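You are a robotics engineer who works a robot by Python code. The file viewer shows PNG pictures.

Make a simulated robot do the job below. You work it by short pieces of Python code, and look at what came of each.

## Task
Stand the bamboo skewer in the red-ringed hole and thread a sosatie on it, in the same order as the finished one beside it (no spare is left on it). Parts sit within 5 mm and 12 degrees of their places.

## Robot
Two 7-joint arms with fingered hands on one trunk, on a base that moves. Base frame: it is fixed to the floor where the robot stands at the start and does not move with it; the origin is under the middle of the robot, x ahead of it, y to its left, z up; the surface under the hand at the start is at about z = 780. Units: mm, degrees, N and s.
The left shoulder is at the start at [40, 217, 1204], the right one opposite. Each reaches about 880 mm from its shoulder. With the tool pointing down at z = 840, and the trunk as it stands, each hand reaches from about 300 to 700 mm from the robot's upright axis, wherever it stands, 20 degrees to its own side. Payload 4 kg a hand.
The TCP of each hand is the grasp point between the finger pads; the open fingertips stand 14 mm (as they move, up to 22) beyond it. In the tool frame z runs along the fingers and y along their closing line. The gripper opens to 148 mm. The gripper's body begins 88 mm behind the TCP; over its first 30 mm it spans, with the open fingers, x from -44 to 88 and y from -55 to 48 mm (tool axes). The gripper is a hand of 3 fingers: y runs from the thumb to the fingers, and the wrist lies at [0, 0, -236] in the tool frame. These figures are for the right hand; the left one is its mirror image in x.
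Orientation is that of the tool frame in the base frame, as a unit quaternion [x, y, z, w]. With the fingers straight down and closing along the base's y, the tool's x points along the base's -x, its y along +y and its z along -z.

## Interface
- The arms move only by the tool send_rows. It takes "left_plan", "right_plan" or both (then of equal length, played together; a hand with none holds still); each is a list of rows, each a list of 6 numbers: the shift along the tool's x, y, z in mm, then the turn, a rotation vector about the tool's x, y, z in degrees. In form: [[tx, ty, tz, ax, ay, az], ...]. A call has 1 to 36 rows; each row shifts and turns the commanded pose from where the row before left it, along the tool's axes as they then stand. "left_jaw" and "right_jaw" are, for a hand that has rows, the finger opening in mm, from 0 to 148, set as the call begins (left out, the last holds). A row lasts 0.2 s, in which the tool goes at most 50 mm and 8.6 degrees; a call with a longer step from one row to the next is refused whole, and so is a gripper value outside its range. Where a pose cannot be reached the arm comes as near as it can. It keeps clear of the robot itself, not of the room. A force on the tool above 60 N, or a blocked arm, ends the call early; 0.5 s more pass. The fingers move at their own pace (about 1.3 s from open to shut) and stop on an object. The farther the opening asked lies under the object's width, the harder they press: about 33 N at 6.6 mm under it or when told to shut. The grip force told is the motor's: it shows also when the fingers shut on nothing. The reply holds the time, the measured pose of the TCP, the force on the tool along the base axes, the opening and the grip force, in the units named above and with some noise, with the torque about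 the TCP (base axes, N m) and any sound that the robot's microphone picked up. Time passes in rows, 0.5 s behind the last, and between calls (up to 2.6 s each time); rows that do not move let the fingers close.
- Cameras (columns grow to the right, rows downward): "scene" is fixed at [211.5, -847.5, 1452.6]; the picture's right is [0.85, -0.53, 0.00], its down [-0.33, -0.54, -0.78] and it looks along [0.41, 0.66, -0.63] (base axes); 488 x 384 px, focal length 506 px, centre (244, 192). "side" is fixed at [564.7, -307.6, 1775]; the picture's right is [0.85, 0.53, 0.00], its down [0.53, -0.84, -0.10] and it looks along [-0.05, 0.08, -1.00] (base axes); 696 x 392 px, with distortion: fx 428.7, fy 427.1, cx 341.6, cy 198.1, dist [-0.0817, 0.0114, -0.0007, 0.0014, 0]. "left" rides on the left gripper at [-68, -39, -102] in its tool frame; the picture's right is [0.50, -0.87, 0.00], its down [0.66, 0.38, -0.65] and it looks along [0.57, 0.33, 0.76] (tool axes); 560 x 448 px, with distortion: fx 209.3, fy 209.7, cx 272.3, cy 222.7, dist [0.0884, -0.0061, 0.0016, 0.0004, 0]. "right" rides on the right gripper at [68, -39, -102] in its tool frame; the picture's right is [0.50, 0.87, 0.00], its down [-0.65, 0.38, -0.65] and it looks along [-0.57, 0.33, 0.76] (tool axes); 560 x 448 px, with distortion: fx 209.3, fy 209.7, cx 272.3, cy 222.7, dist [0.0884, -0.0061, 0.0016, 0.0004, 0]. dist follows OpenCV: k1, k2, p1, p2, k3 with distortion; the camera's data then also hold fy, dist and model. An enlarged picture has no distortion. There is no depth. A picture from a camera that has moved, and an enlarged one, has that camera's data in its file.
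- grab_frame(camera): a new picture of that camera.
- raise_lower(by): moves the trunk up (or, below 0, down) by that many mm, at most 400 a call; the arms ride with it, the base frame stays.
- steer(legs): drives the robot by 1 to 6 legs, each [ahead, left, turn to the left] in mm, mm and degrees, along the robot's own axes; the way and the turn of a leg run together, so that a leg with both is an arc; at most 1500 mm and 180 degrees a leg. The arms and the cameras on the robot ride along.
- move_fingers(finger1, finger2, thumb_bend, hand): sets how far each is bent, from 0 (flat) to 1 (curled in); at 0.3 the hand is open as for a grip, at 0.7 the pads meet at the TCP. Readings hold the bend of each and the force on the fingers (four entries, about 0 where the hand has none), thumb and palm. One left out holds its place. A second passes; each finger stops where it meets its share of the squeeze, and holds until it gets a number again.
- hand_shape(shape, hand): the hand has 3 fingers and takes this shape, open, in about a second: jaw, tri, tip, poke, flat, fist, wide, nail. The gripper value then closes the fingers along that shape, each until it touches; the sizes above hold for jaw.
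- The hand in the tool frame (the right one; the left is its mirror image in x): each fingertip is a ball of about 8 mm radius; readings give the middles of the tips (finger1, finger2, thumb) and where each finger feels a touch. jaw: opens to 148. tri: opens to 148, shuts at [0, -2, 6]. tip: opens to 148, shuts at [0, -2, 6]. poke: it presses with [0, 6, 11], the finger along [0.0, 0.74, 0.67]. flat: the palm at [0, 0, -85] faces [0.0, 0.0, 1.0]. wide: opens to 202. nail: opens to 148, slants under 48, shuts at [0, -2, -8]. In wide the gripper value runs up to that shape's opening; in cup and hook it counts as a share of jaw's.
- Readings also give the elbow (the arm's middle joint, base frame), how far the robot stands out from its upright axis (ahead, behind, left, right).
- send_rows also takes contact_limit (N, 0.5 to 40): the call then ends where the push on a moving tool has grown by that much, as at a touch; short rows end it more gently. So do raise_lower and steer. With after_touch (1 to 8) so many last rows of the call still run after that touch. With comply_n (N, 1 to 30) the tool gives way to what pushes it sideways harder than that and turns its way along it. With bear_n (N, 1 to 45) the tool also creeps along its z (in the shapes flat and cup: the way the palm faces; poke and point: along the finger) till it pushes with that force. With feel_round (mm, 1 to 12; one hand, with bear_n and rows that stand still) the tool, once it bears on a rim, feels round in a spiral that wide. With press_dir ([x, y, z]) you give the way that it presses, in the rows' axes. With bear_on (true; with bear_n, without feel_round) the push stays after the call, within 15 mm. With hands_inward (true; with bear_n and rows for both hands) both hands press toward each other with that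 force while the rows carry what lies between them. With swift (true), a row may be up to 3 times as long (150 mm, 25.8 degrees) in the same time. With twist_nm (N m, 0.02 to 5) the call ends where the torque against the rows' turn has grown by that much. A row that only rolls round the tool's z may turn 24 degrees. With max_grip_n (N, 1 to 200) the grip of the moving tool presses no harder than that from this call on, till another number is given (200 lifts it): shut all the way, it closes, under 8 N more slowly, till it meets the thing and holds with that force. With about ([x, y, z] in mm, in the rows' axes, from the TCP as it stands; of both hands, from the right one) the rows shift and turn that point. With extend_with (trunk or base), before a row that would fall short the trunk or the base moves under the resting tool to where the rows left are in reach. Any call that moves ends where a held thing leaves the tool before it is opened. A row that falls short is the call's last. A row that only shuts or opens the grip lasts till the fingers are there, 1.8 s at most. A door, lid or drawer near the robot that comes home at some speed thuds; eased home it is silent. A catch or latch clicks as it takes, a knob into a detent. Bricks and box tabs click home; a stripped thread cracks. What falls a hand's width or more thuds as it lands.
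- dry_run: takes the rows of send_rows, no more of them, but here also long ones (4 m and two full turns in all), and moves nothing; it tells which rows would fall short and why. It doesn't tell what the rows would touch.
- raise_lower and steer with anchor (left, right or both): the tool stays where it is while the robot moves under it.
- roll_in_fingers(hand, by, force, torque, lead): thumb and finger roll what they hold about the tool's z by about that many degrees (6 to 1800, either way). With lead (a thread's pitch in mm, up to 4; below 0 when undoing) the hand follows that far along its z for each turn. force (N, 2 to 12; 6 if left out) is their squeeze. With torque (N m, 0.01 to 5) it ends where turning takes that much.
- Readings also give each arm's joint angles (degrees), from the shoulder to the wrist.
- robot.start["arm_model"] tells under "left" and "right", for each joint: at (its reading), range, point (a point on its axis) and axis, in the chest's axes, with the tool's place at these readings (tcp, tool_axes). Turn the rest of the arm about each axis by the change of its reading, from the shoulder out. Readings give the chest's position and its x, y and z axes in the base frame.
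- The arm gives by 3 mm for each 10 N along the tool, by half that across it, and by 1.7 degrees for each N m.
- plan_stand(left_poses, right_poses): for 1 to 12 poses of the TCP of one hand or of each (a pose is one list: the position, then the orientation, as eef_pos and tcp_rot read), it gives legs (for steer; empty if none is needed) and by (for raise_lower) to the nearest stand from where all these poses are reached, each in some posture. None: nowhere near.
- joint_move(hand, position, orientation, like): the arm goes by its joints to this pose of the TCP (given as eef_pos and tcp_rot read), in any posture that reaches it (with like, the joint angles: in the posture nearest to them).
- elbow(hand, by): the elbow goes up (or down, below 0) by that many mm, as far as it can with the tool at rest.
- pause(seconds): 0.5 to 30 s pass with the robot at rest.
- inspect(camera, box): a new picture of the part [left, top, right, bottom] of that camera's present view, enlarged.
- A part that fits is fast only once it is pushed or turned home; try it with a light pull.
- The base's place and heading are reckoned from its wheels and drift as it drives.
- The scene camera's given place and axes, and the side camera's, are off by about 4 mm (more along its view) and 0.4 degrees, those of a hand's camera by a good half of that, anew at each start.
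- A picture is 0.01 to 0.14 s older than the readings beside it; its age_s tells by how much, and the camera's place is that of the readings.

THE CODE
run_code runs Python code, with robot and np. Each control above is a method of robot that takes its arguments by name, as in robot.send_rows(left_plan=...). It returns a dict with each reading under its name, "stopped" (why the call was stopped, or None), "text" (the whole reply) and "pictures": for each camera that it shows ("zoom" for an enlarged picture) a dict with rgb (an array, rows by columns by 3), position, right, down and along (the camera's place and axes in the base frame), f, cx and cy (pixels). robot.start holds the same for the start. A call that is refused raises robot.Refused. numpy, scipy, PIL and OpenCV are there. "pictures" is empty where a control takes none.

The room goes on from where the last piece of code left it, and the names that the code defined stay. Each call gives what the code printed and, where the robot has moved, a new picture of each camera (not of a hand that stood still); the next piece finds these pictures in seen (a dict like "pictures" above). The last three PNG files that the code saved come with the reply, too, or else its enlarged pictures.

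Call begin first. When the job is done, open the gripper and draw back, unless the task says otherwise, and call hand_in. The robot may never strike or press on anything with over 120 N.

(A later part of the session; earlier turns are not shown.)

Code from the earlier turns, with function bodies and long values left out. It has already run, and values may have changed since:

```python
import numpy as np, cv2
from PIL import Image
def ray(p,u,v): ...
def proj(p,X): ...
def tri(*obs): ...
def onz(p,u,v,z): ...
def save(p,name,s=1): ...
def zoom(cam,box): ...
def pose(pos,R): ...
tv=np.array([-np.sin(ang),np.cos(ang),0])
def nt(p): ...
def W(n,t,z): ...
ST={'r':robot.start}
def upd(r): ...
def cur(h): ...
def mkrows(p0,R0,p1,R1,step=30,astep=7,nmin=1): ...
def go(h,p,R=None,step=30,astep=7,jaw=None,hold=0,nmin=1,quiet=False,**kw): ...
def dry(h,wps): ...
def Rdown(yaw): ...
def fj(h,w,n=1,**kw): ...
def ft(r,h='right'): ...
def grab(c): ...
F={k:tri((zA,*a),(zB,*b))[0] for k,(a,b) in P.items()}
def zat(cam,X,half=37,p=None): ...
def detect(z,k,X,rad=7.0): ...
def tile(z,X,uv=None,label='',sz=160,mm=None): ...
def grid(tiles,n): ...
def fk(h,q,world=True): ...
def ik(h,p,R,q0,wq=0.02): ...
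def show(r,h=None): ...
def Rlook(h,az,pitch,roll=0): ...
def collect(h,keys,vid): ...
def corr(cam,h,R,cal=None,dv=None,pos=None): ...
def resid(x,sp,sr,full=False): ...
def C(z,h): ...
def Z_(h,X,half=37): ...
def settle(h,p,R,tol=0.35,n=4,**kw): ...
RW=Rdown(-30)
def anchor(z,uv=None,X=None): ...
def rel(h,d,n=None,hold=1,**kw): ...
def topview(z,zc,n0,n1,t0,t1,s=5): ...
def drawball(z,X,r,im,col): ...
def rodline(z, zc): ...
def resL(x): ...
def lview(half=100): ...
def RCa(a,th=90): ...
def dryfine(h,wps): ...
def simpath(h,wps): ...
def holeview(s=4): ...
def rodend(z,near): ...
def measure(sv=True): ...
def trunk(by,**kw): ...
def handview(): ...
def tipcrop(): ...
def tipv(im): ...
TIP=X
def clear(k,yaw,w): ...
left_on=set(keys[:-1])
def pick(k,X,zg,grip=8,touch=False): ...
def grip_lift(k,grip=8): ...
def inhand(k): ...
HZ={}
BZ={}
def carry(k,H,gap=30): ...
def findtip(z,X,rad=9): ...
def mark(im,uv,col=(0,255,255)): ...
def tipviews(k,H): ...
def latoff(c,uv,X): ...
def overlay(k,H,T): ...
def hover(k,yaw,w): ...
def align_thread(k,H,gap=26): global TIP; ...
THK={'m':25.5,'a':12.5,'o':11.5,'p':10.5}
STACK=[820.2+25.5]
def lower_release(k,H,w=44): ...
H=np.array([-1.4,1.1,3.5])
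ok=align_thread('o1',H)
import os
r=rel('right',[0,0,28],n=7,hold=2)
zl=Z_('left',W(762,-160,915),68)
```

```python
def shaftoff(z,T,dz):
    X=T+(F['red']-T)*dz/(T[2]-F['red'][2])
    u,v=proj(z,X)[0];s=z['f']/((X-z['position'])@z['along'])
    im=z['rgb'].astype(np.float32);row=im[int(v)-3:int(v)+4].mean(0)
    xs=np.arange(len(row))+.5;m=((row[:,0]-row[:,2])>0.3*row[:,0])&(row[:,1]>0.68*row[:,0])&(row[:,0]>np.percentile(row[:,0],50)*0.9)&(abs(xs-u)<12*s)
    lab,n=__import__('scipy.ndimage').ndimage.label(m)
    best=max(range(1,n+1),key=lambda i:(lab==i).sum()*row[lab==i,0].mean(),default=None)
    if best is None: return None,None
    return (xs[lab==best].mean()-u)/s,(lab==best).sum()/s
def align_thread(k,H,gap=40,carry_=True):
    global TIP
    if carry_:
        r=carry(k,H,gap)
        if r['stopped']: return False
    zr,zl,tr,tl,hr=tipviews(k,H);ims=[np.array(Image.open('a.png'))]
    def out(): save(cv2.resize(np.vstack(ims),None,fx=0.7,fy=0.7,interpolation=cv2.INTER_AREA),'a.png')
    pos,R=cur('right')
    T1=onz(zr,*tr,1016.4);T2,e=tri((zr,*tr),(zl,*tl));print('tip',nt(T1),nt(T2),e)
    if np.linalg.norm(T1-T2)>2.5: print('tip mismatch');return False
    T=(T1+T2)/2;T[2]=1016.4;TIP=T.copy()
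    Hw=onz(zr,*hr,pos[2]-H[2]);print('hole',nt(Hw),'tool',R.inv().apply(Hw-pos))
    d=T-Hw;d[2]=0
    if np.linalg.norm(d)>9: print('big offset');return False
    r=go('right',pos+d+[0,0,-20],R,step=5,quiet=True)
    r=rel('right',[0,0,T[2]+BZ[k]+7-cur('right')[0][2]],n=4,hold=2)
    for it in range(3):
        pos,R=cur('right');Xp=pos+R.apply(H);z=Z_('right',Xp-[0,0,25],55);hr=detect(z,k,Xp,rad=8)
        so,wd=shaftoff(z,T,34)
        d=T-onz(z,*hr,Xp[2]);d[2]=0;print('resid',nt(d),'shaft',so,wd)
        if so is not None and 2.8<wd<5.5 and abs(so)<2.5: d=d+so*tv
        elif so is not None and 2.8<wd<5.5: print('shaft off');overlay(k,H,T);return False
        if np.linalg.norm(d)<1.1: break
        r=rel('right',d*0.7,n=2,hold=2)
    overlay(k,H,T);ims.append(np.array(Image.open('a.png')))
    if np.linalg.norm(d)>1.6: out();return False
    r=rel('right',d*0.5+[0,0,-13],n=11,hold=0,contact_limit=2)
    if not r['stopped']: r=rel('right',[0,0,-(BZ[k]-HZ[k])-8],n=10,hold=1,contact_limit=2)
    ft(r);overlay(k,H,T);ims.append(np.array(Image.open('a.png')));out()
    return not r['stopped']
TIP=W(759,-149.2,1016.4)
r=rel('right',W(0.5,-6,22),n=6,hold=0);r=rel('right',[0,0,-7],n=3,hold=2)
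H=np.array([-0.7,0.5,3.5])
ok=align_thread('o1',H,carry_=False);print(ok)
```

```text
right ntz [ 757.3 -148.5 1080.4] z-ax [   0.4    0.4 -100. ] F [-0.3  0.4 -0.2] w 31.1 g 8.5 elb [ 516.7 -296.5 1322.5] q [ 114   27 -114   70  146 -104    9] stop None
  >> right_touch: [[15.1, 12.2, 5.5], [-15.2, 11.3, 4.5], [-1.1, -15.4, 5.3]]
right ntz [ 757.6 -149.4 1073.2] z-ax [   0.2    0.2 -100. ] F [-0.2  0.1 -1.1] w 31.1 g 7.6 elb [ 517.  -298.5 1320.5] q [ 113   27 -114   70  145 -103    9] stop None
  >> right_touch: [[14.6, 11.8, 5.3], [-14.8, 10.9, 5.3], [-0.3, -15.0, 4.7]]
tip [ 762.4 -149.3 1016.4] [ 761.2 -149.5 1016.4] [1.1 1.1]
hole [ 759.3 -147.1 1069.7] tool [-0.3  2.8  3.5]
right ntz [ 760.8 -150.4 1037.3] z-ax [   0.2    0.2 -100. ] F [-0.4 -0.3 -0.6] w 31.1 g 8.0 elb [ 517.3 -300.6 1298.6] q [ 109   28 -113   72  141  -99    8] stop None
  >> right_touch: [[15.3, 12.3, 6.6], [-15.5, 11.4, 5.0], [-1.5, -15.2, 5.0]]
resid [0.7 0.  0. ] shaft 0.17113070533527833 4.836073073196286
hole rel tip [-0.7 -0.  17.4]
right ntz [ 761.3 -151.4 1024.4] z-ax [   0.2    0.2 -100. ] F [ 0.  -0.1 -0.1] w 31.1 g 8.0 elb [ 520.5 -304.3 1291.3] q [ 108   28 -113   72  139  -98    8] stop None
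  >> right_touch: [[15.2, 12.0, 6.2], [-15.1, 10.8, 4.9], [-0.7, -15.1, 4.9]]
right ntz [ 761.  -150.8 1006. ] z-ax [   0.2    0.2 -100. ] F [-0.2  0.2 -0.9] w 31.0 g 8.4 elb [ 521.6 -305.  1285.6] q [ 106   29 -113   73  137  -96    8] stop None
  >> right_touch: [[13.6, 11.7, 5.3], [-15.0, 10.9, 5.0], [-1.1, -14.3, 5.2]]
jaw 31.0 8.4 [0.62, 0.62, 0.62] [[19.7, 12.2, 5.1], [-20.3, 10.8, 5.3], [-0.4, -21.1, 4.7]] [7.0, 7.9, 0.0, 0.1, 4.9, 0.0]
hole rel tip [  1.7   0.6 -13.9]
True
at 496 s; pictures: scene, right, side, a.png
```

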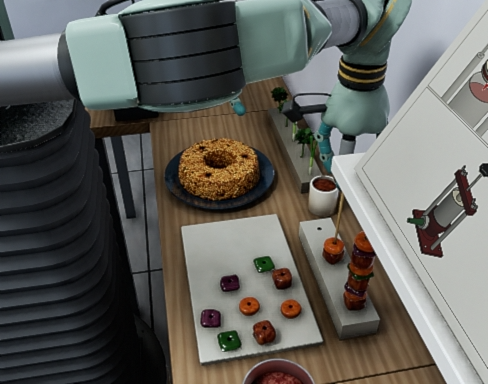

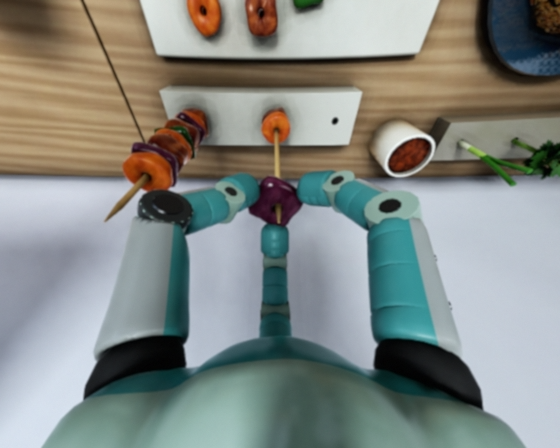

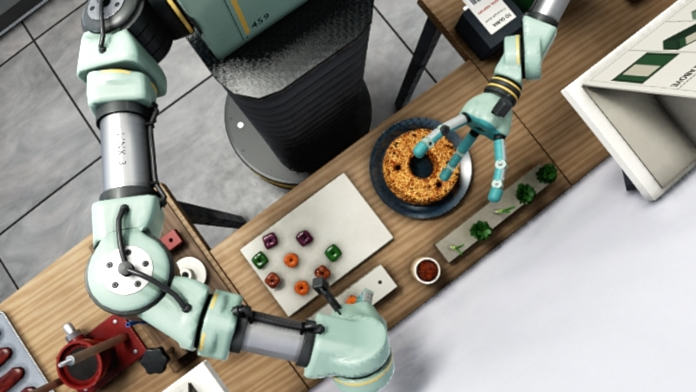

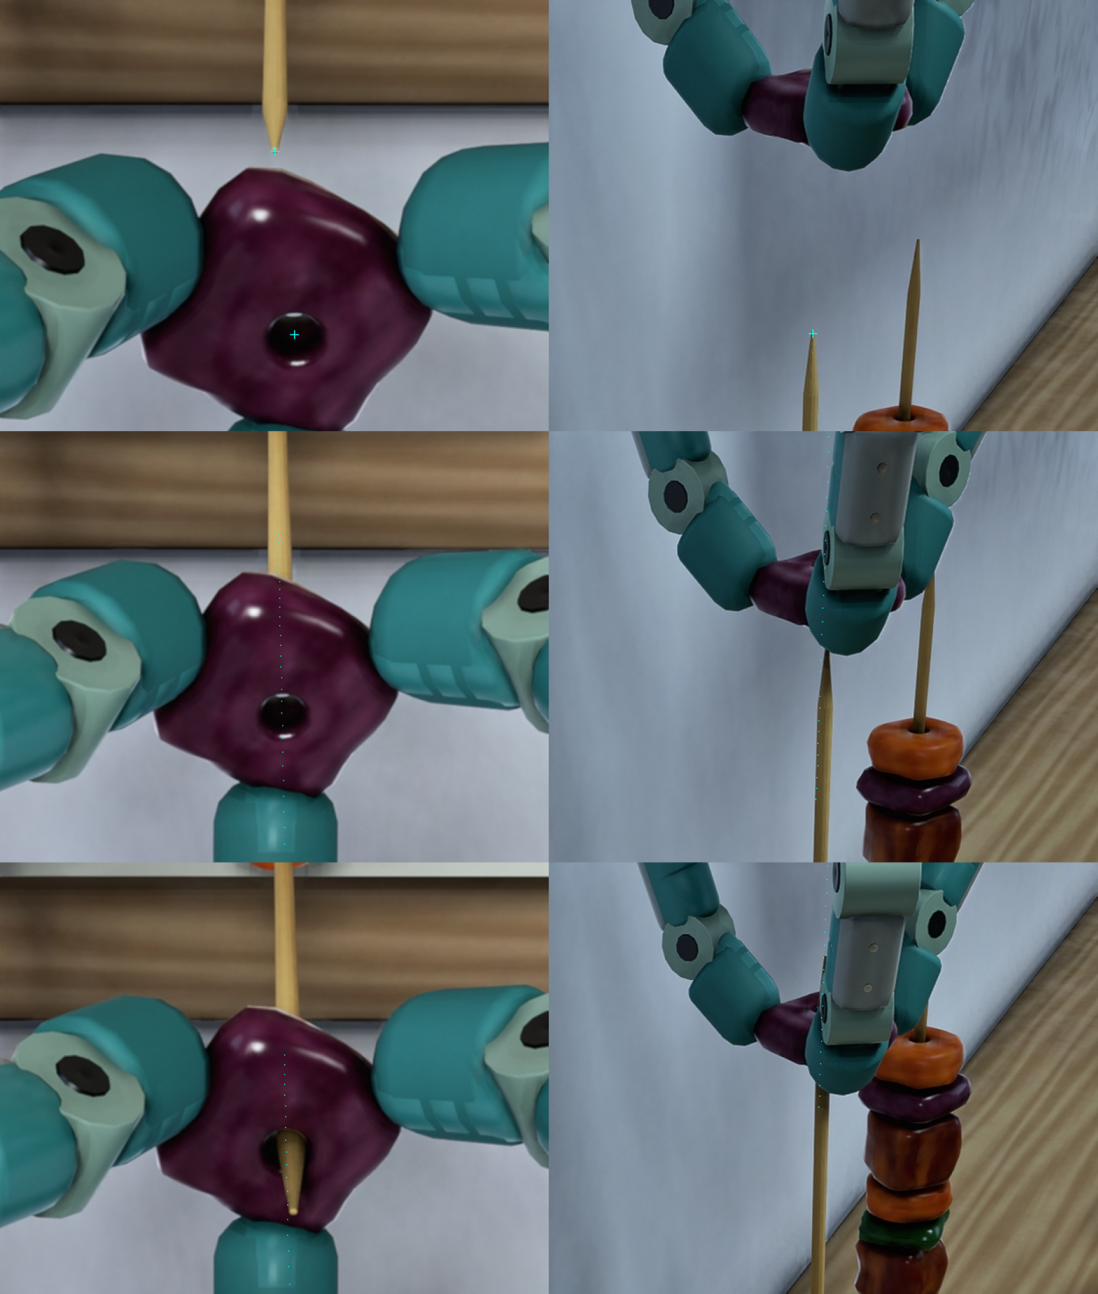

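```python
H=np.array([-0.3,2.6,3.5])
ok=lower_release('o1',H)
if ok:
    Xk=hover('m2',36,51)
    r=pick('m2',Xk,812)
    if r and not r['stopped']: H=grip_lift('m2')
```

```text
right ntz [ 760.5 -150.6  936.2] z-ax [   0.4    0.4 -100. ] F [ 0.2 -0.1 -0.8] w 31.0 g 8.2 elb [ 533.  -305.9 1245.2] q [  99   28 -114   73  130  -88    6] stop None
  >> right_touch: [[14.5, 12.5, 5.3], [-14.7, 10.9, 5.4], [-1.0, -15.3, 5.0]]
gap left 63.5
right ntz [ 760.3 -150.7  936.5] z-ax [   0.4    0.4 -100. ] F [-0.9 -0.4  0. ] w 44.5 g 0.1 elb [ 528.6 -305.5 1244.4] q [  99   28 -114   73  130  -88    6] stop None
jaw 44.5 0.1 [0.58, 0.58, 0.58] [[26.2, 14.6, 5.5], [-25.2, 14.7, 5.7], [-0.4, -30.2, 6.4]] [0.0, 0.0, 0.1, 0.1, 0.1, 0.0]
right ntz [ 761.6 -149.2 1051.1] z-ax [   0.3   -0.8 -100. ] F [0.  0.2 0.8] w 44.5 g 0.0 elb [ 516.9 -299.3 1308.5] q [ 110   28 -113   71  142 -101   10] stop None
right ntz [ 669.1 -165.1  849. ] z-ax [   0.5   -0.2 -100. ] F [-0.2  0.3 -1. ] w 51.3 g 0.0 elb [ 489.6 -374.4 1161.3] q [  84   41 -100   97  109  -90  -42] stop None
m2 hole [ 671.2 -166.2  816.2] shift [ 0.9 -1.9  0. ]
right ntz [ 670.7 -164.5  816. ] z-ax [   0.4    0.  -100. ] F [0.7 0.7 1. ] w 51.3 g 0.0 elb [ 492.3 -366.9 1138.3] q [  79   40 -100   94  105  -87  -44] stop None
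right ntz [ 672.2 -165.   812.6] z-ax [   0.5   -0.2 -100. ] F [ 1.5 -0.8  0.5] w 51.3 g 0.1 elb [ 491.1 -366.2 1138.6] q [  79   40 -100   94  105  -87  -44] stop None
jaw 28.1 8.9 [0.63, 0.62, 0.63] [[18.6, 10.4, 5.0], [-18.8, 11.2, 6.4], [0.7, -21.2, 6.1]] [5.7, 7.3, 0.0, 0.0, 7.3, 0.0]
right ntz [ 672.3 -164.6  812.2] z-ax [   0.5   -0.2 -100. ] F [ 0.4 -0.   0.2] w 28.1 g 7.4 elb [ 490.9 -363.5 1135.7] q [  79   40 -100   94  105  -87  -44] stop None
  >> right_touch: [[13.8, 9.4, 4.7], [-15.7, 7.4, 5.4], [-2.2, -15.7, 6.0]]
jaw 28.1 7.4 [0.63, 0.62, 0.63] [[18.6, 10.4, 5.0], [-18.8, 11.2, 6.4], [0.7, -21.2, 6.1]] [5.7, 7.2, 0.1, 0.0, 7.3, 0.1]
right ntz [ 670.1 -165.4  824.5] z-ax [   0.5   -0.2 -100. ] F [ 0.1  1.  -1.3] w 28.1 g 8.2 elb [ 492.5 -368.7 1141. ] q [  80   40 -100   95  106  -88  -44] stop None
  >> right_touch: [[14.5, 9.3, 5.4], [-16.6, 6.8, 6.1], [-1.6, -16.0, 5.8]]
right ntz [ 671.2 -165.6  852.8] z-ax [   0.5   -0.2 -100. ] F [ 0.3 -0.6 -0.9] w 28.1 g 7.6 elb [ 488.2 -374.2 1158.5] q [  84   41 -100   97  110  -91  -42] stop None
  >> right_touch: [[14.1, 9.1, 4.9], [-16.1, 6.8, 5.9], [-1.4, -16.3, 5.9]]
jaw 28.1 7.6 [0.63, 0.62, 0.63] [[18.6, 10.4, 5.0], [-18.8, 11.2, 6.4], [0.7, -21.2, 6.1]] [5.7, 7.2, 0.0, 0.0, 7.3, 0.0]
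hole in tool [ 1.7  2.4 -4. ]
at 525 s; pictures: scene, right, side, c.png, b.png, a.png
```

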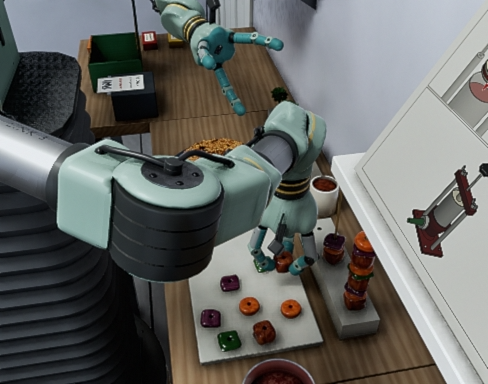

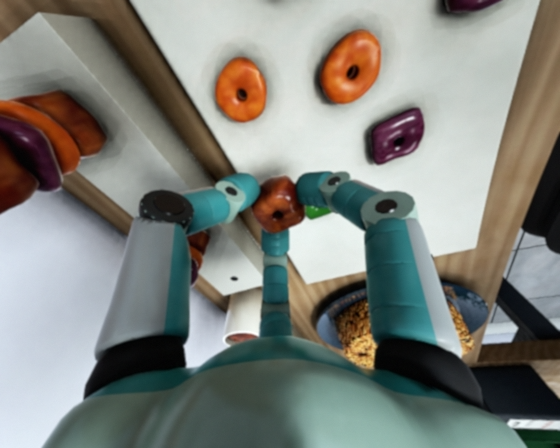

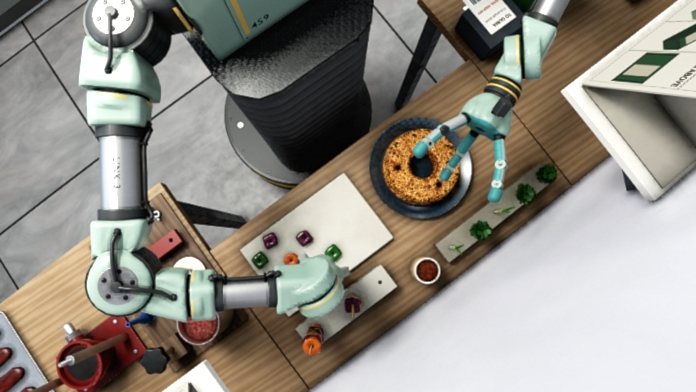

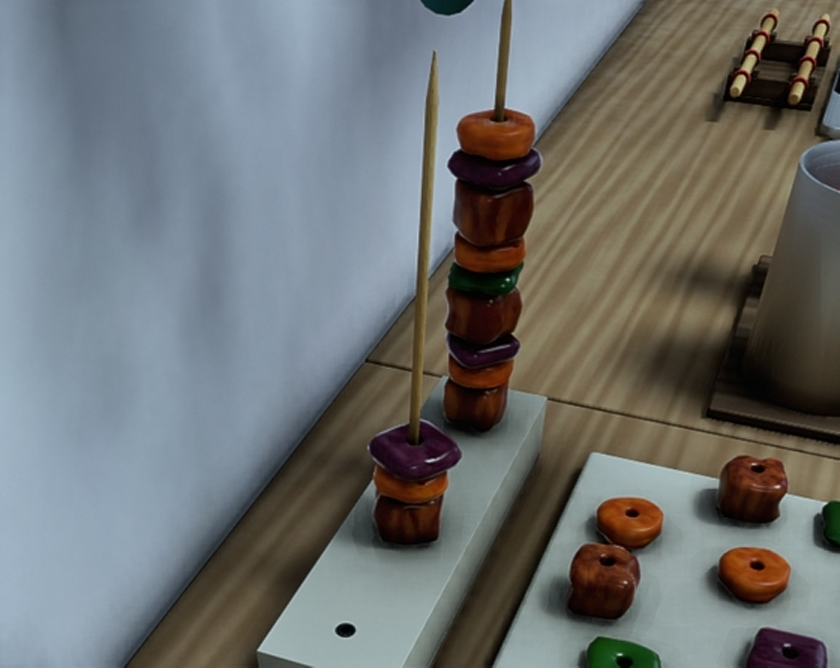

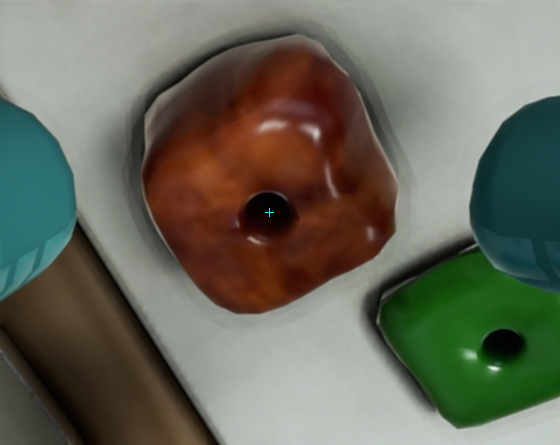

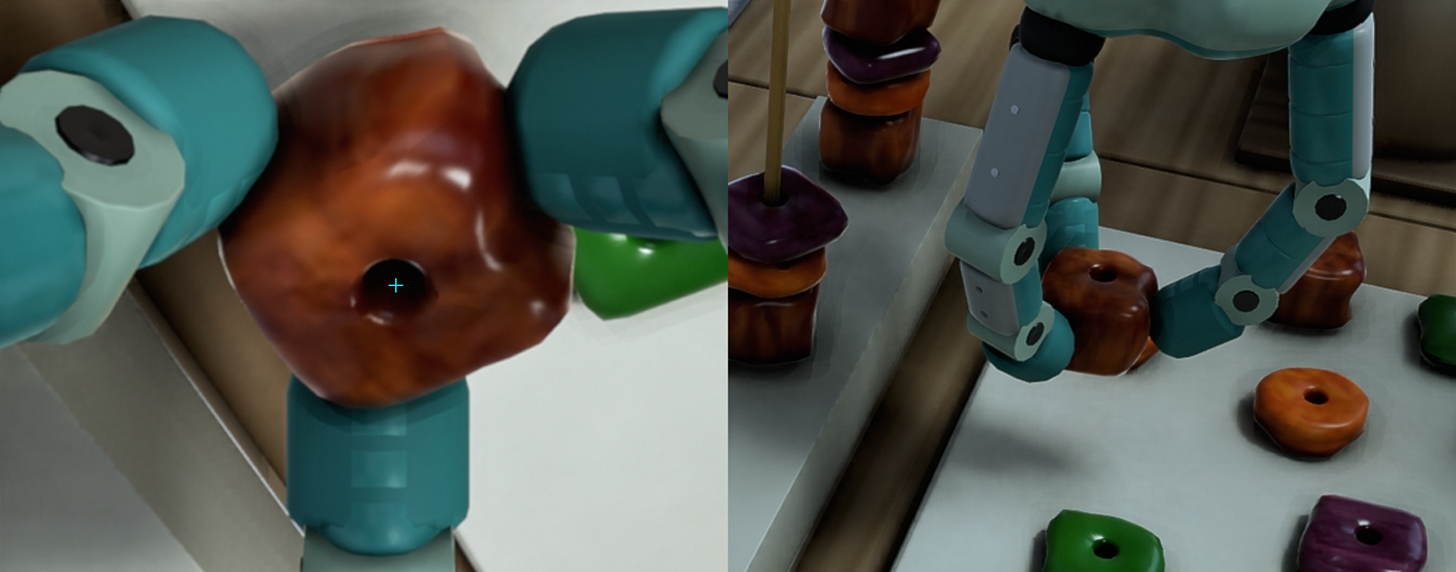

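```python
TIP=W(757.5,-149.5,1016.4)
H[2]-=0.6
ok=align_thread('m2',H);print(ok)
```

```text
right ntz [ 756.3 -153.9 1076.6] z-ax [  -0.2   -0.2 -100. ] F [-0.2  0.7  0.7] w 27.3 g 7.8 elb [ 512.2 -298.2 1313.5] q [ 112   28 -110   70  145 -106   11] stop None
  >> right_touch: [[13.8, 8.8, 6.2], [-16.2, 6.7, 6.3], [-1.8, -16.5, 6.0]]
jaw 27.3 7.8 [0.63, 0.63, 0.63] [[18.8, 10.5, 5.8], [-18.8, 11.2, 6.4], [0.7, -21.2, 6.1]] [4.5, 7.9, 0.0, 0.1, 8.0, 0.0]
tip [ 759.3 -148.9 1016.4] [ 758.1 -149.1 1017.1] [0.8 0.8]
hole [ 757.1 -151.  1081.2] tool [ 0.8  2.9 -4.6]
right ntz [ 758.2 -151.  1043.1] z-ax [  -0.2    0.  -100. ] F [ 0.8  0.4 -0.8] w 27.3 g 7.6 elb [ 520.3 -303.4 1297.6] q [ 109   28 -111   72  141 -102   10] stop None
  >> right_touch: [[13.4, 9.6, 5.4], [-16.1, 6.9, 5.7], [-1.3, -16.0, 6.3]]
resid [1.2 2.1 0. ] shaft -0.04656684910829135 23.990117015403502
right ntz [ 759.7 -150.2 1042.8] z-ax [  -0.2    0.  -100. ] F [-1.1  0.1 -1.1] w 27.3 g 7.7 elb [ 516.9 -303.  1300.7] q [ 109   28 -111   71  141 -102   10] stop None
  >> right_touch: [[14.2, 9.4, 6.0], [-15.6, 6.8, 5.9], [-2.6, -15.4, 6.1]]
resid [0.  0.8 0. ] shaft -4.998294308536169 13.803365877328575
hole rel tip [-0.1 -0.8 31. ]
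right ntz [ 759.3 -149.8 1029.6] z-ax [  -0.2    0.  -100. ] F [ 0.9 -0.2 -0.5] w 28.0 g 8.2 elb [ 519.6 -300.7 1290.4] q [ 108   28 -111   72  139 -100   10] stop None
  >> right_touch: [[13.1, 9.3, 4.8], [-16.3, 6.9, 5.6], [-2.0, -15.6, 5.7]]
right ntz [ 759.6 -150.4  997.8] z-ax [  -0.2    0.  -100. ] F [-0.2  0.  -0.3] w 28.0 g 8.3 elb [ 525.5 -309.2 1270.1] q [ 104   29 -111   73  135  -97   10] stop None
  >> right_touch: [[13.4, 9.1, 4.6], [-15.9, 6.7, 5.8], [-2.2, -15.9, 6.3]]
jaw 28.0 8.3 [0.63, 0.63, 0.63] [[18.9, 11.2, 4.6], [-19.4, 11.2, 6.4], [0.4, -20.7, 6.2]] [5.1, 7.8, 0.0, 0.0, 7.8, 0.0]
hole rel tip [  2.1   0.6 -14. ]
True
at 540 s; pictures: scene, right, side, a.png
```

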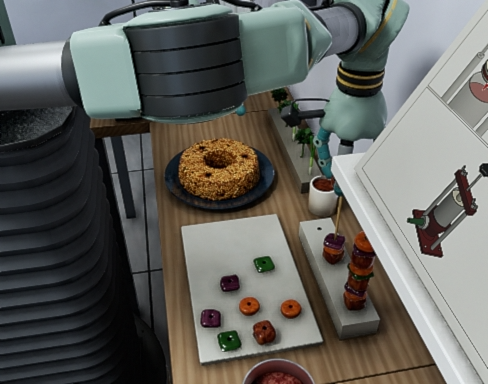

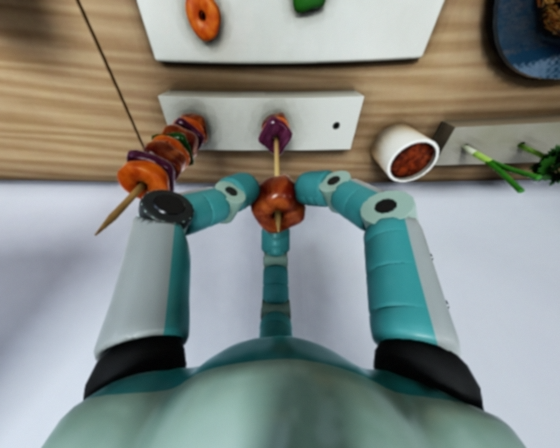

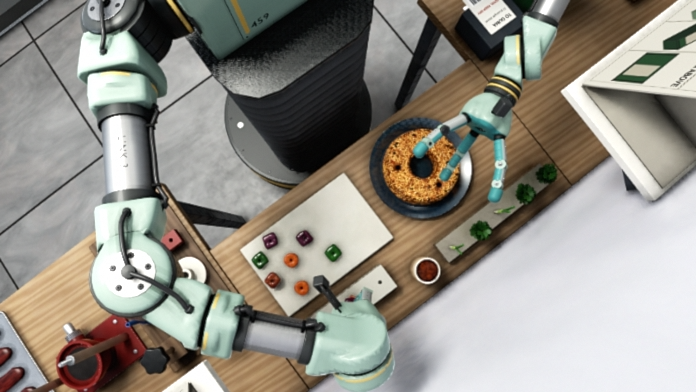

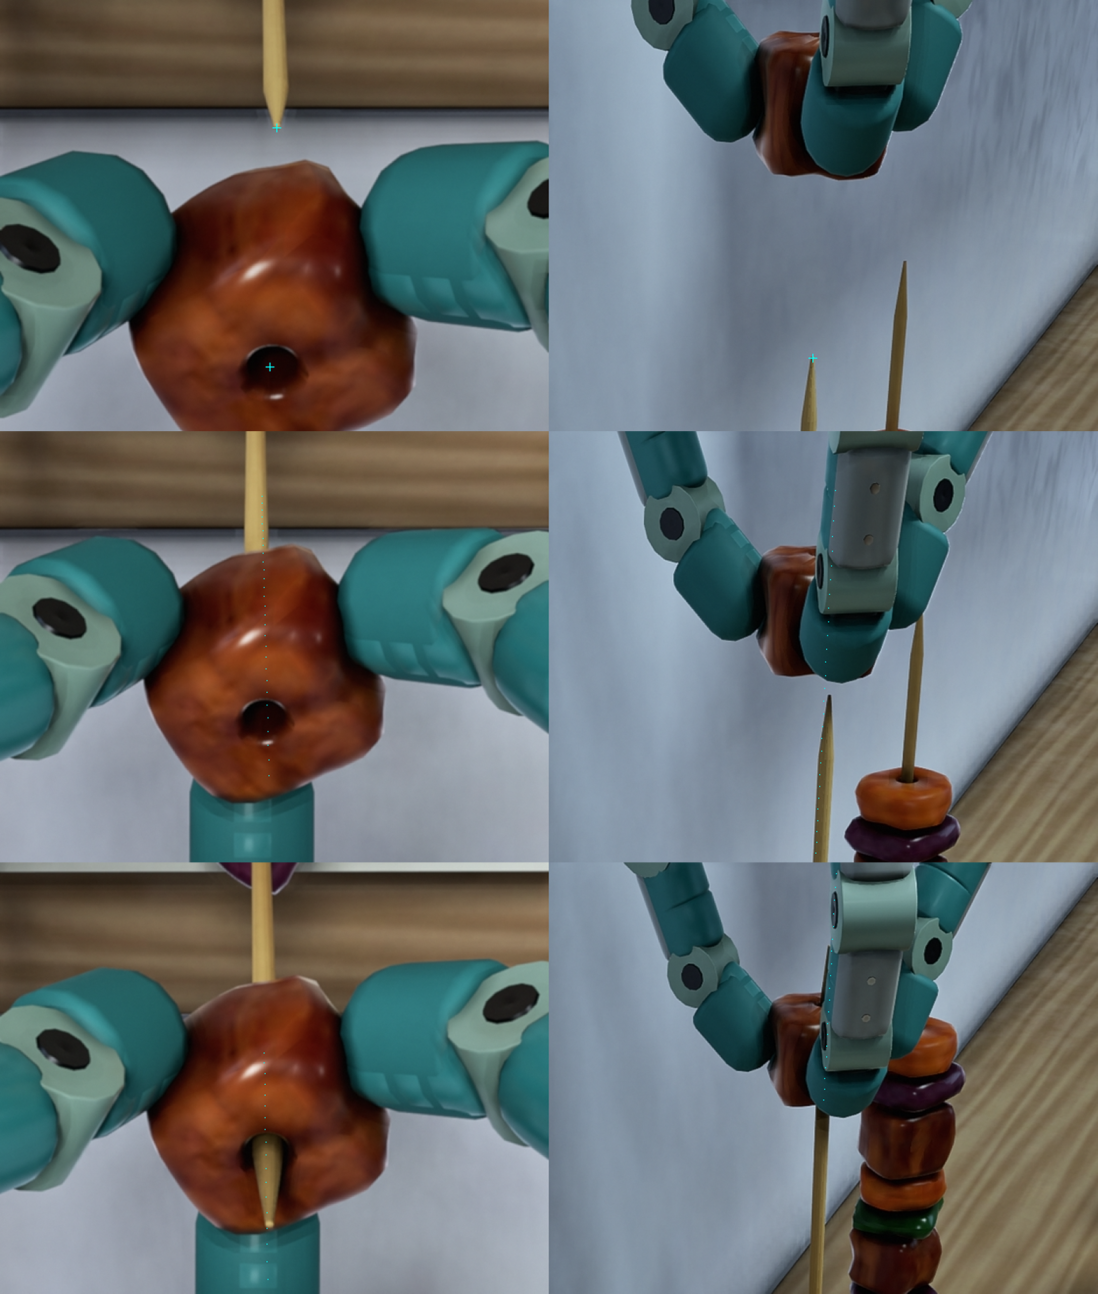

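```python
H=np.array([0.8,2.9,-4.6])
ok=lower_release('m2',H)
if ok:
    Xk=hover('p1',7,53)
    r=pick('p1',Xk,808,touch=True);ft(r)
    if 806<cur('right')[0][2]<809.5: H=grip_lift('p1')
```

```text
right ntz [ 761.2 -149.9  936.9] z-ax [   0.8   -0.5 -100. ] F [ 0.7 -0.1 -0.1] w 28.7 g 8.1 elb [ 532.9 -303.5 1238.4] q [  98   29 -110   73  128  -91    8] stop None
  >> right_touch: [[12.9, 8.6, 4.7], [-15.5, 7.1, 6.4], [-1.5, -16.2, 5.5]]
gap left 47.69999999999993
right ntz [ 760.9 -150.1  936.7] z-ax [   0.4   -0.2 -100. ] F [ 0.5 -0.1  0.1] w 42.6 g 0.0 elb [ 532.9 -303.5 1238.4] q [  98   29 -110   73  128  -91    8] stop None
jaw 42.6 0.0 [0.58, 0.58, 0.59] [[25.7, 15.1, 6.2], [-26.3, 14.7, 5.9], [0.0, -30.0, 6.0]] [0.0, 0.0, 0.0, 0.0, 0.0, 0.0]
right ntz [ 762.3 -149.4 1051.2] z-ax [   0.6   -0.2 -100. ] F [-0.7  0.1  0.3] w 42.6 g 0.1 elb [ 521.6 -300.2 1303. ] q [ 109   28 -110   70  142 -103   10] stop None
right ntz [ 648.8 -119.2  843.4] z-ax [   0.    0. -100.] F [ 1.1 -0.   0.4] w 51.8 g 0.0 elb [ 507.8 -348.8 1168.9] q [  86   36 -106  101  108  -86   -6] stop None
p1 hole [ 647.7 -119.9  801.4] shift [-1.2 -1.1  0. ]
right ntz [ 649.6 -119.3  811. ] z-ax [   0.    0. -100.] F [0.2 0.7 0.2] w 51.8 g 0.1 elb [ 508.3 -339.8 1145. ] q [  82   36 -106   98  104  -84   -8] stop None
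right ntz [ 649.6 -120.   807.1] z-ax [   0.    0. -100.] F [ 0.5 -0.1  1.1] w 51.9 g 0.2 elb [ 506.1 -341.8 1144.8] q [  81   36 -106   98  103  -83   -8] stop stopped in row 7 (right hand): the force on the tool changed by as much as was asked; the commanded pose now lies on the row's line, as far along as the tool got
  >> right_touch: [-, [-29.1, 17.6, 14.6], [-1.0, -37.3, 14.7]]
touch z 807.1
jaw 51.9 0.2 [0.56, 0.56, 0.56] [[29.8, 16.8, 6.2], [-30.0, 17.0, 6.7], [0.2, -34.1, 5.9]] [0.1, 0.4, 0.0, 0.1, 0.3, 0.0]
jaw 30.3 7.6 [0.62, 0.62, 0.63] [[19.4, 11.3, 6.6], [-21.1, 12.2, 4.9], [-0.5, -20.5, 5.8]] [6.3, 5.5, 0.0, 0.0, 6.1, 0.0]
right ntz [ 649.5 -120.1  806.9] z-ax [   0.    0. -100.] F [ 0.1 -0.4  0.8] w 30.3 g 8.6 elb [ 506.1 -341.8 1144.8] q [  81   36 -106   98  103  -83   -8] stop None
  >> right_touch: [[14.3, 10.3, 6.6], [-15.0, 12.0, 7.0], [-0.2, -15.3, 7.5]]
jaw 30.3 8.6 [0.62, 0.62, 0.63] [[19.4, 11.3, 6.6], [-21.1, 12.2, 4.9], [-0.5, -20.5, 5.8]] [6.4, 5.6, 0.1, 0.0, 6.0, 0.1]
right ntz [ 648.8 -119.   819.1] z-ax [   0.    0. -100.] F [-0.2  0.5 -0.5] w 30.3 g 7.8 elb [ 508.1 -343.2 1152.4] q [  83   36 -106   99  105  -84   -7] stop None
  >> right_touch: [[15.3, 10.9, 7.5], [-15.7, 11.8, 6.8], [-0.1, -14.6, 7.1]]
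right ntz [ 648.3 -119.1  847.3] z-ax [   0.    0. -100.] F [-0.8 -0.1 -0.1] w 30.3 g 8.1 elb [ 507.2 -347.9 1171.7] q [  86   37 -106  101  108  -87   -6] stop None
  >> right_touch: [[15.2, 11.1, 7.0], [-15.3, 11.8, 7.2], [0.1, -15.0, 6.7]]
jaw 30.3 8.1 [0.62, 0.62, 0.63] [[19.4, 11.3, 6.6], [-20.4, 12.4, 4.6], [-0.1, -20.6, 5.3]] [6.6, 6.1, 0.0, 0.0, 5.4, 0.0]
hole in tool [0.4 1.4 5.5]
at 567 s; pictures: scene, right, side, c.png, b.png, a.png
```

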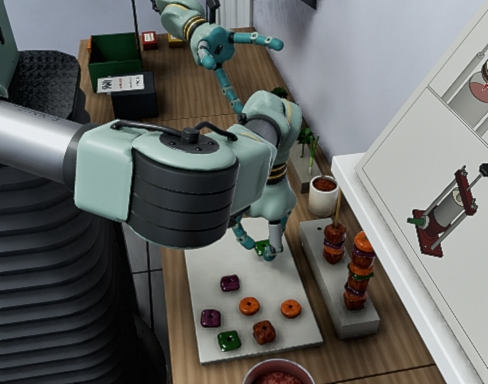

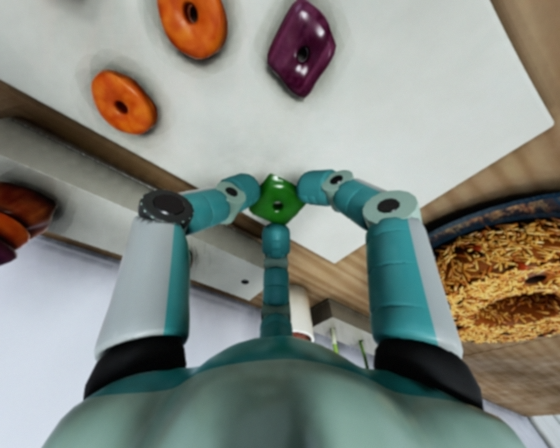

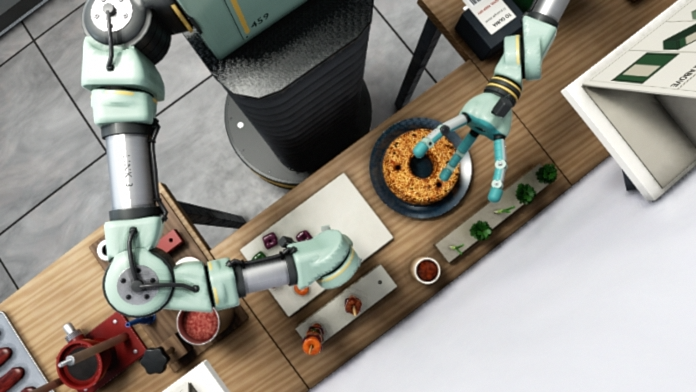

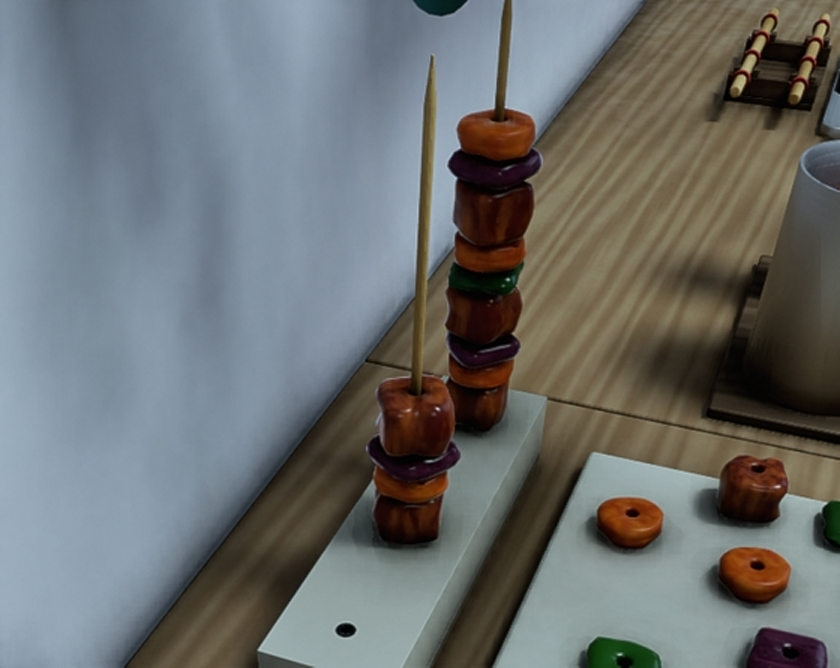

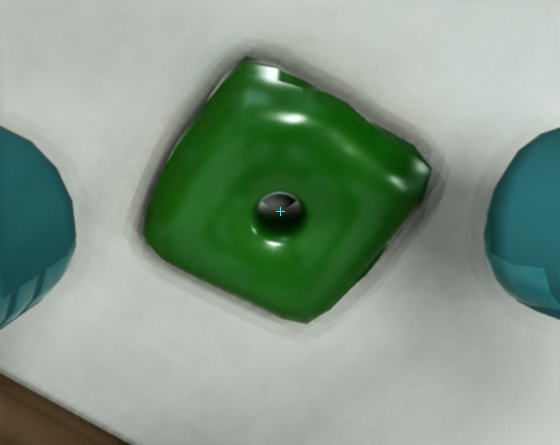

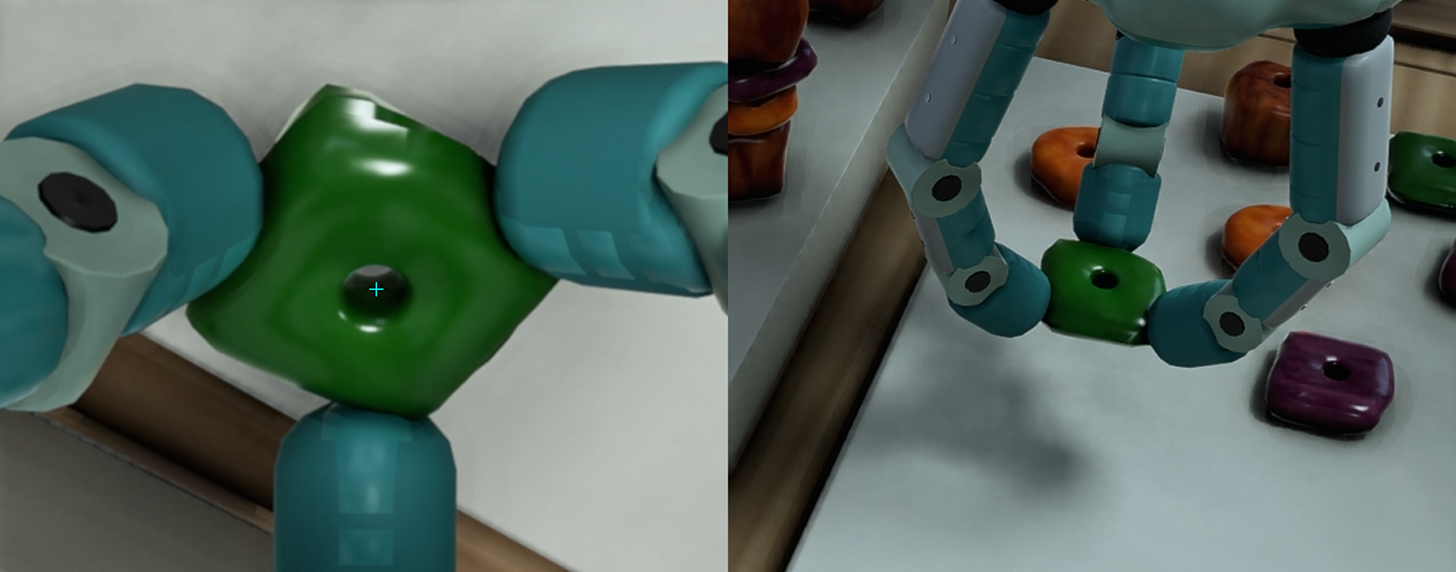

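```python
H[2]-=0.4
ok=align_thread('p1',H);print(ok)
pos,R=cur('right')
```

```text
right ntz [ 758.5 -150.2 1070.1] z-ax [  -0.    -0.2 -100. ] F [ 0.2 -0.7 -0.3] w 29.7 g 8.4 elb [ 518.8 -304.5 1306.6] q [ 110   28 -109   70  144 -107   12] stop None
  >> right_touch: [[15.4, 11.0, 8.0], [-14.9, 11.8, 8.6], [0.1, -13.0, 7.1]]
jaw 29.7 8.4 [0.62, 0.62, 0.63] [[19.4, 11.3, 6.6], [-19.8, 13.0, 4.8], [-0.1, -20.6, 5.3]] [5.8, 5.5, 0.0, 0.0, 4.6, 0.0]
tip [ 758.2 -145.  1016.4] [ 757.3 -145.1 1016.6] [0.7 0.7]
hole [ 759.5 -148.3 1065. ] tool [0.1 2.1 5.1]
right ntz [ 755.3 -145.3 1037.6] z-ax [   0.     0.6 -100. ] F [ 0.4 -0.2  0.1] w 30.0 g 7.5 elb [ 522.9 -305.6 1287.8] q [ 107   29 -108   73  139 -103   12] stop None
  >> right_touch: [[14.7, 11.1, 8.0], [-14.6, 11.8, 8.3], [-0.6, -14.3, 7.6]]
resid [ 2.  -0.7  0. ] shaft 0.07041771094820813 24.05579492217702
right ntz [ 757.5 -146.6 1035.7] z-ax [   0.     0.6 -100. ] F [ 1.  -0.1  0.2] w 30.0 g 7.8 elb [ 522.9 -305.6 1287.8] q [ 107   29 -108   72  139 -103   12] stop None
  >> right_touch: [[15.6, 10.9, 8.7], [-15.1, 11.9, 7.9], [-1.0, -14.2, 6.6]]
resid [-0.1  0.4  0. ] shaft 0.032600476316658245 24.007560531222737
hole rel tip [ 0.2 -0.4 14.2]
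right ntz [ 758.3 -147.5 1024.7] z-ax [   0.     0.6 -100. ] F [-0.8  0.1  0.1] w 30.1 g 7.7 elb [ 523.4 -306.8 1281. ] q [ 106   29 -108   73  138 -102   12] stop None
  >> right_touch: [[14.7, 10.9, 8.1], [-15.2, 12.1, 8.1], [0.4, -13.6, 7.1]]
right ntz [ 756.9 -146.6 1006.7] z-ax [   0.     0.6 -100. ] F [-0.1 -0.5 -0.1] w 30.3 g 7.8 elb [ 523.9 -307.5 1274. ] q [ 104   30 -108   74  136 -100   11] stop None
  >> right_touch: [[14.3, 11.5, 8.6], [-14.9, 11.5, 7.9], [-0.2, -14.0, 7.1]]
jaw 30.3 7.8 [0.62, 0.62, 0.63] [[19.4, 12.5, 5.3], [-19.6, 11.7, 4.8], [-0.1, -20.6, 5.3]] [6.1, 5.9, 0.1, 0.0, 4.8, 0.1]
hole rel tip [  3.5   0.6 -14.8]
True
at 582 s; pictures: scene, right, side, a.png
```

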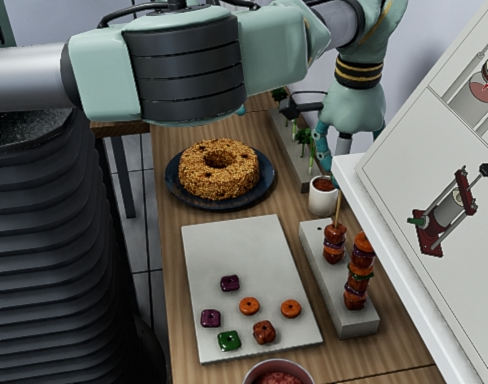

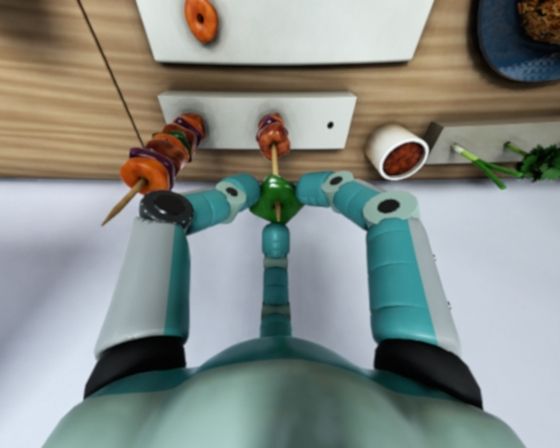

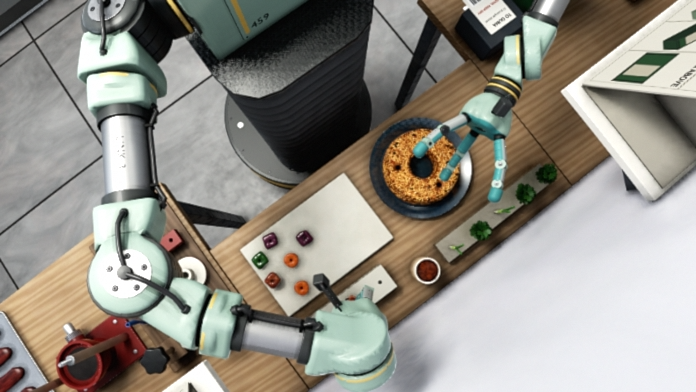

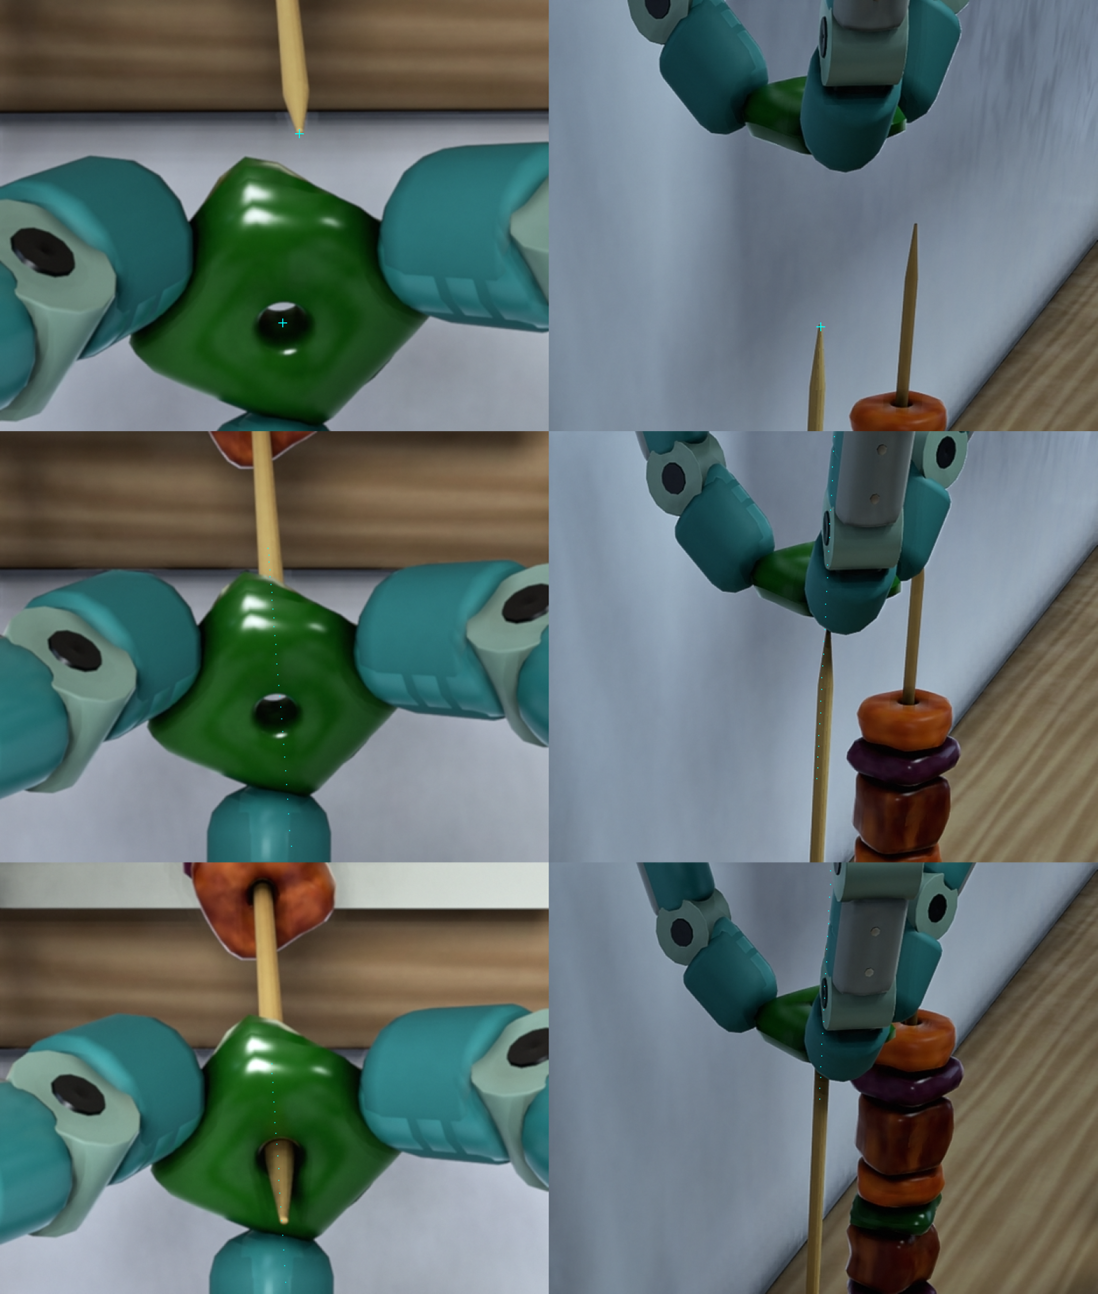

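```python
H=np.array([0.1,2.1,5.1])
ok=lower_release('p1',H)
if ok:
    Xk=hover('a3',-15,46)
    r=pick('a3',Xk,808,touch=True);ft(r)
    if 806<cur('right')[0][2]<809.5: H=grip_lift('a3')
```

```text
right ntz [ 760.1 -148.5  978.5] z-ax [   0.     0.4 -100. ] F [ 0.4 -0.   0.6] w 14.2 g 0.1 elb [ 526.8 -307.7 1259.1] q [ 102   29 -110   73  133  -96   10] stop stopped in row 11 (right hand): the held thing left the tool; the commanded pose is now the measured one
gap left 69.10000000000002
at 585 s; pictures: scene, right, side
```

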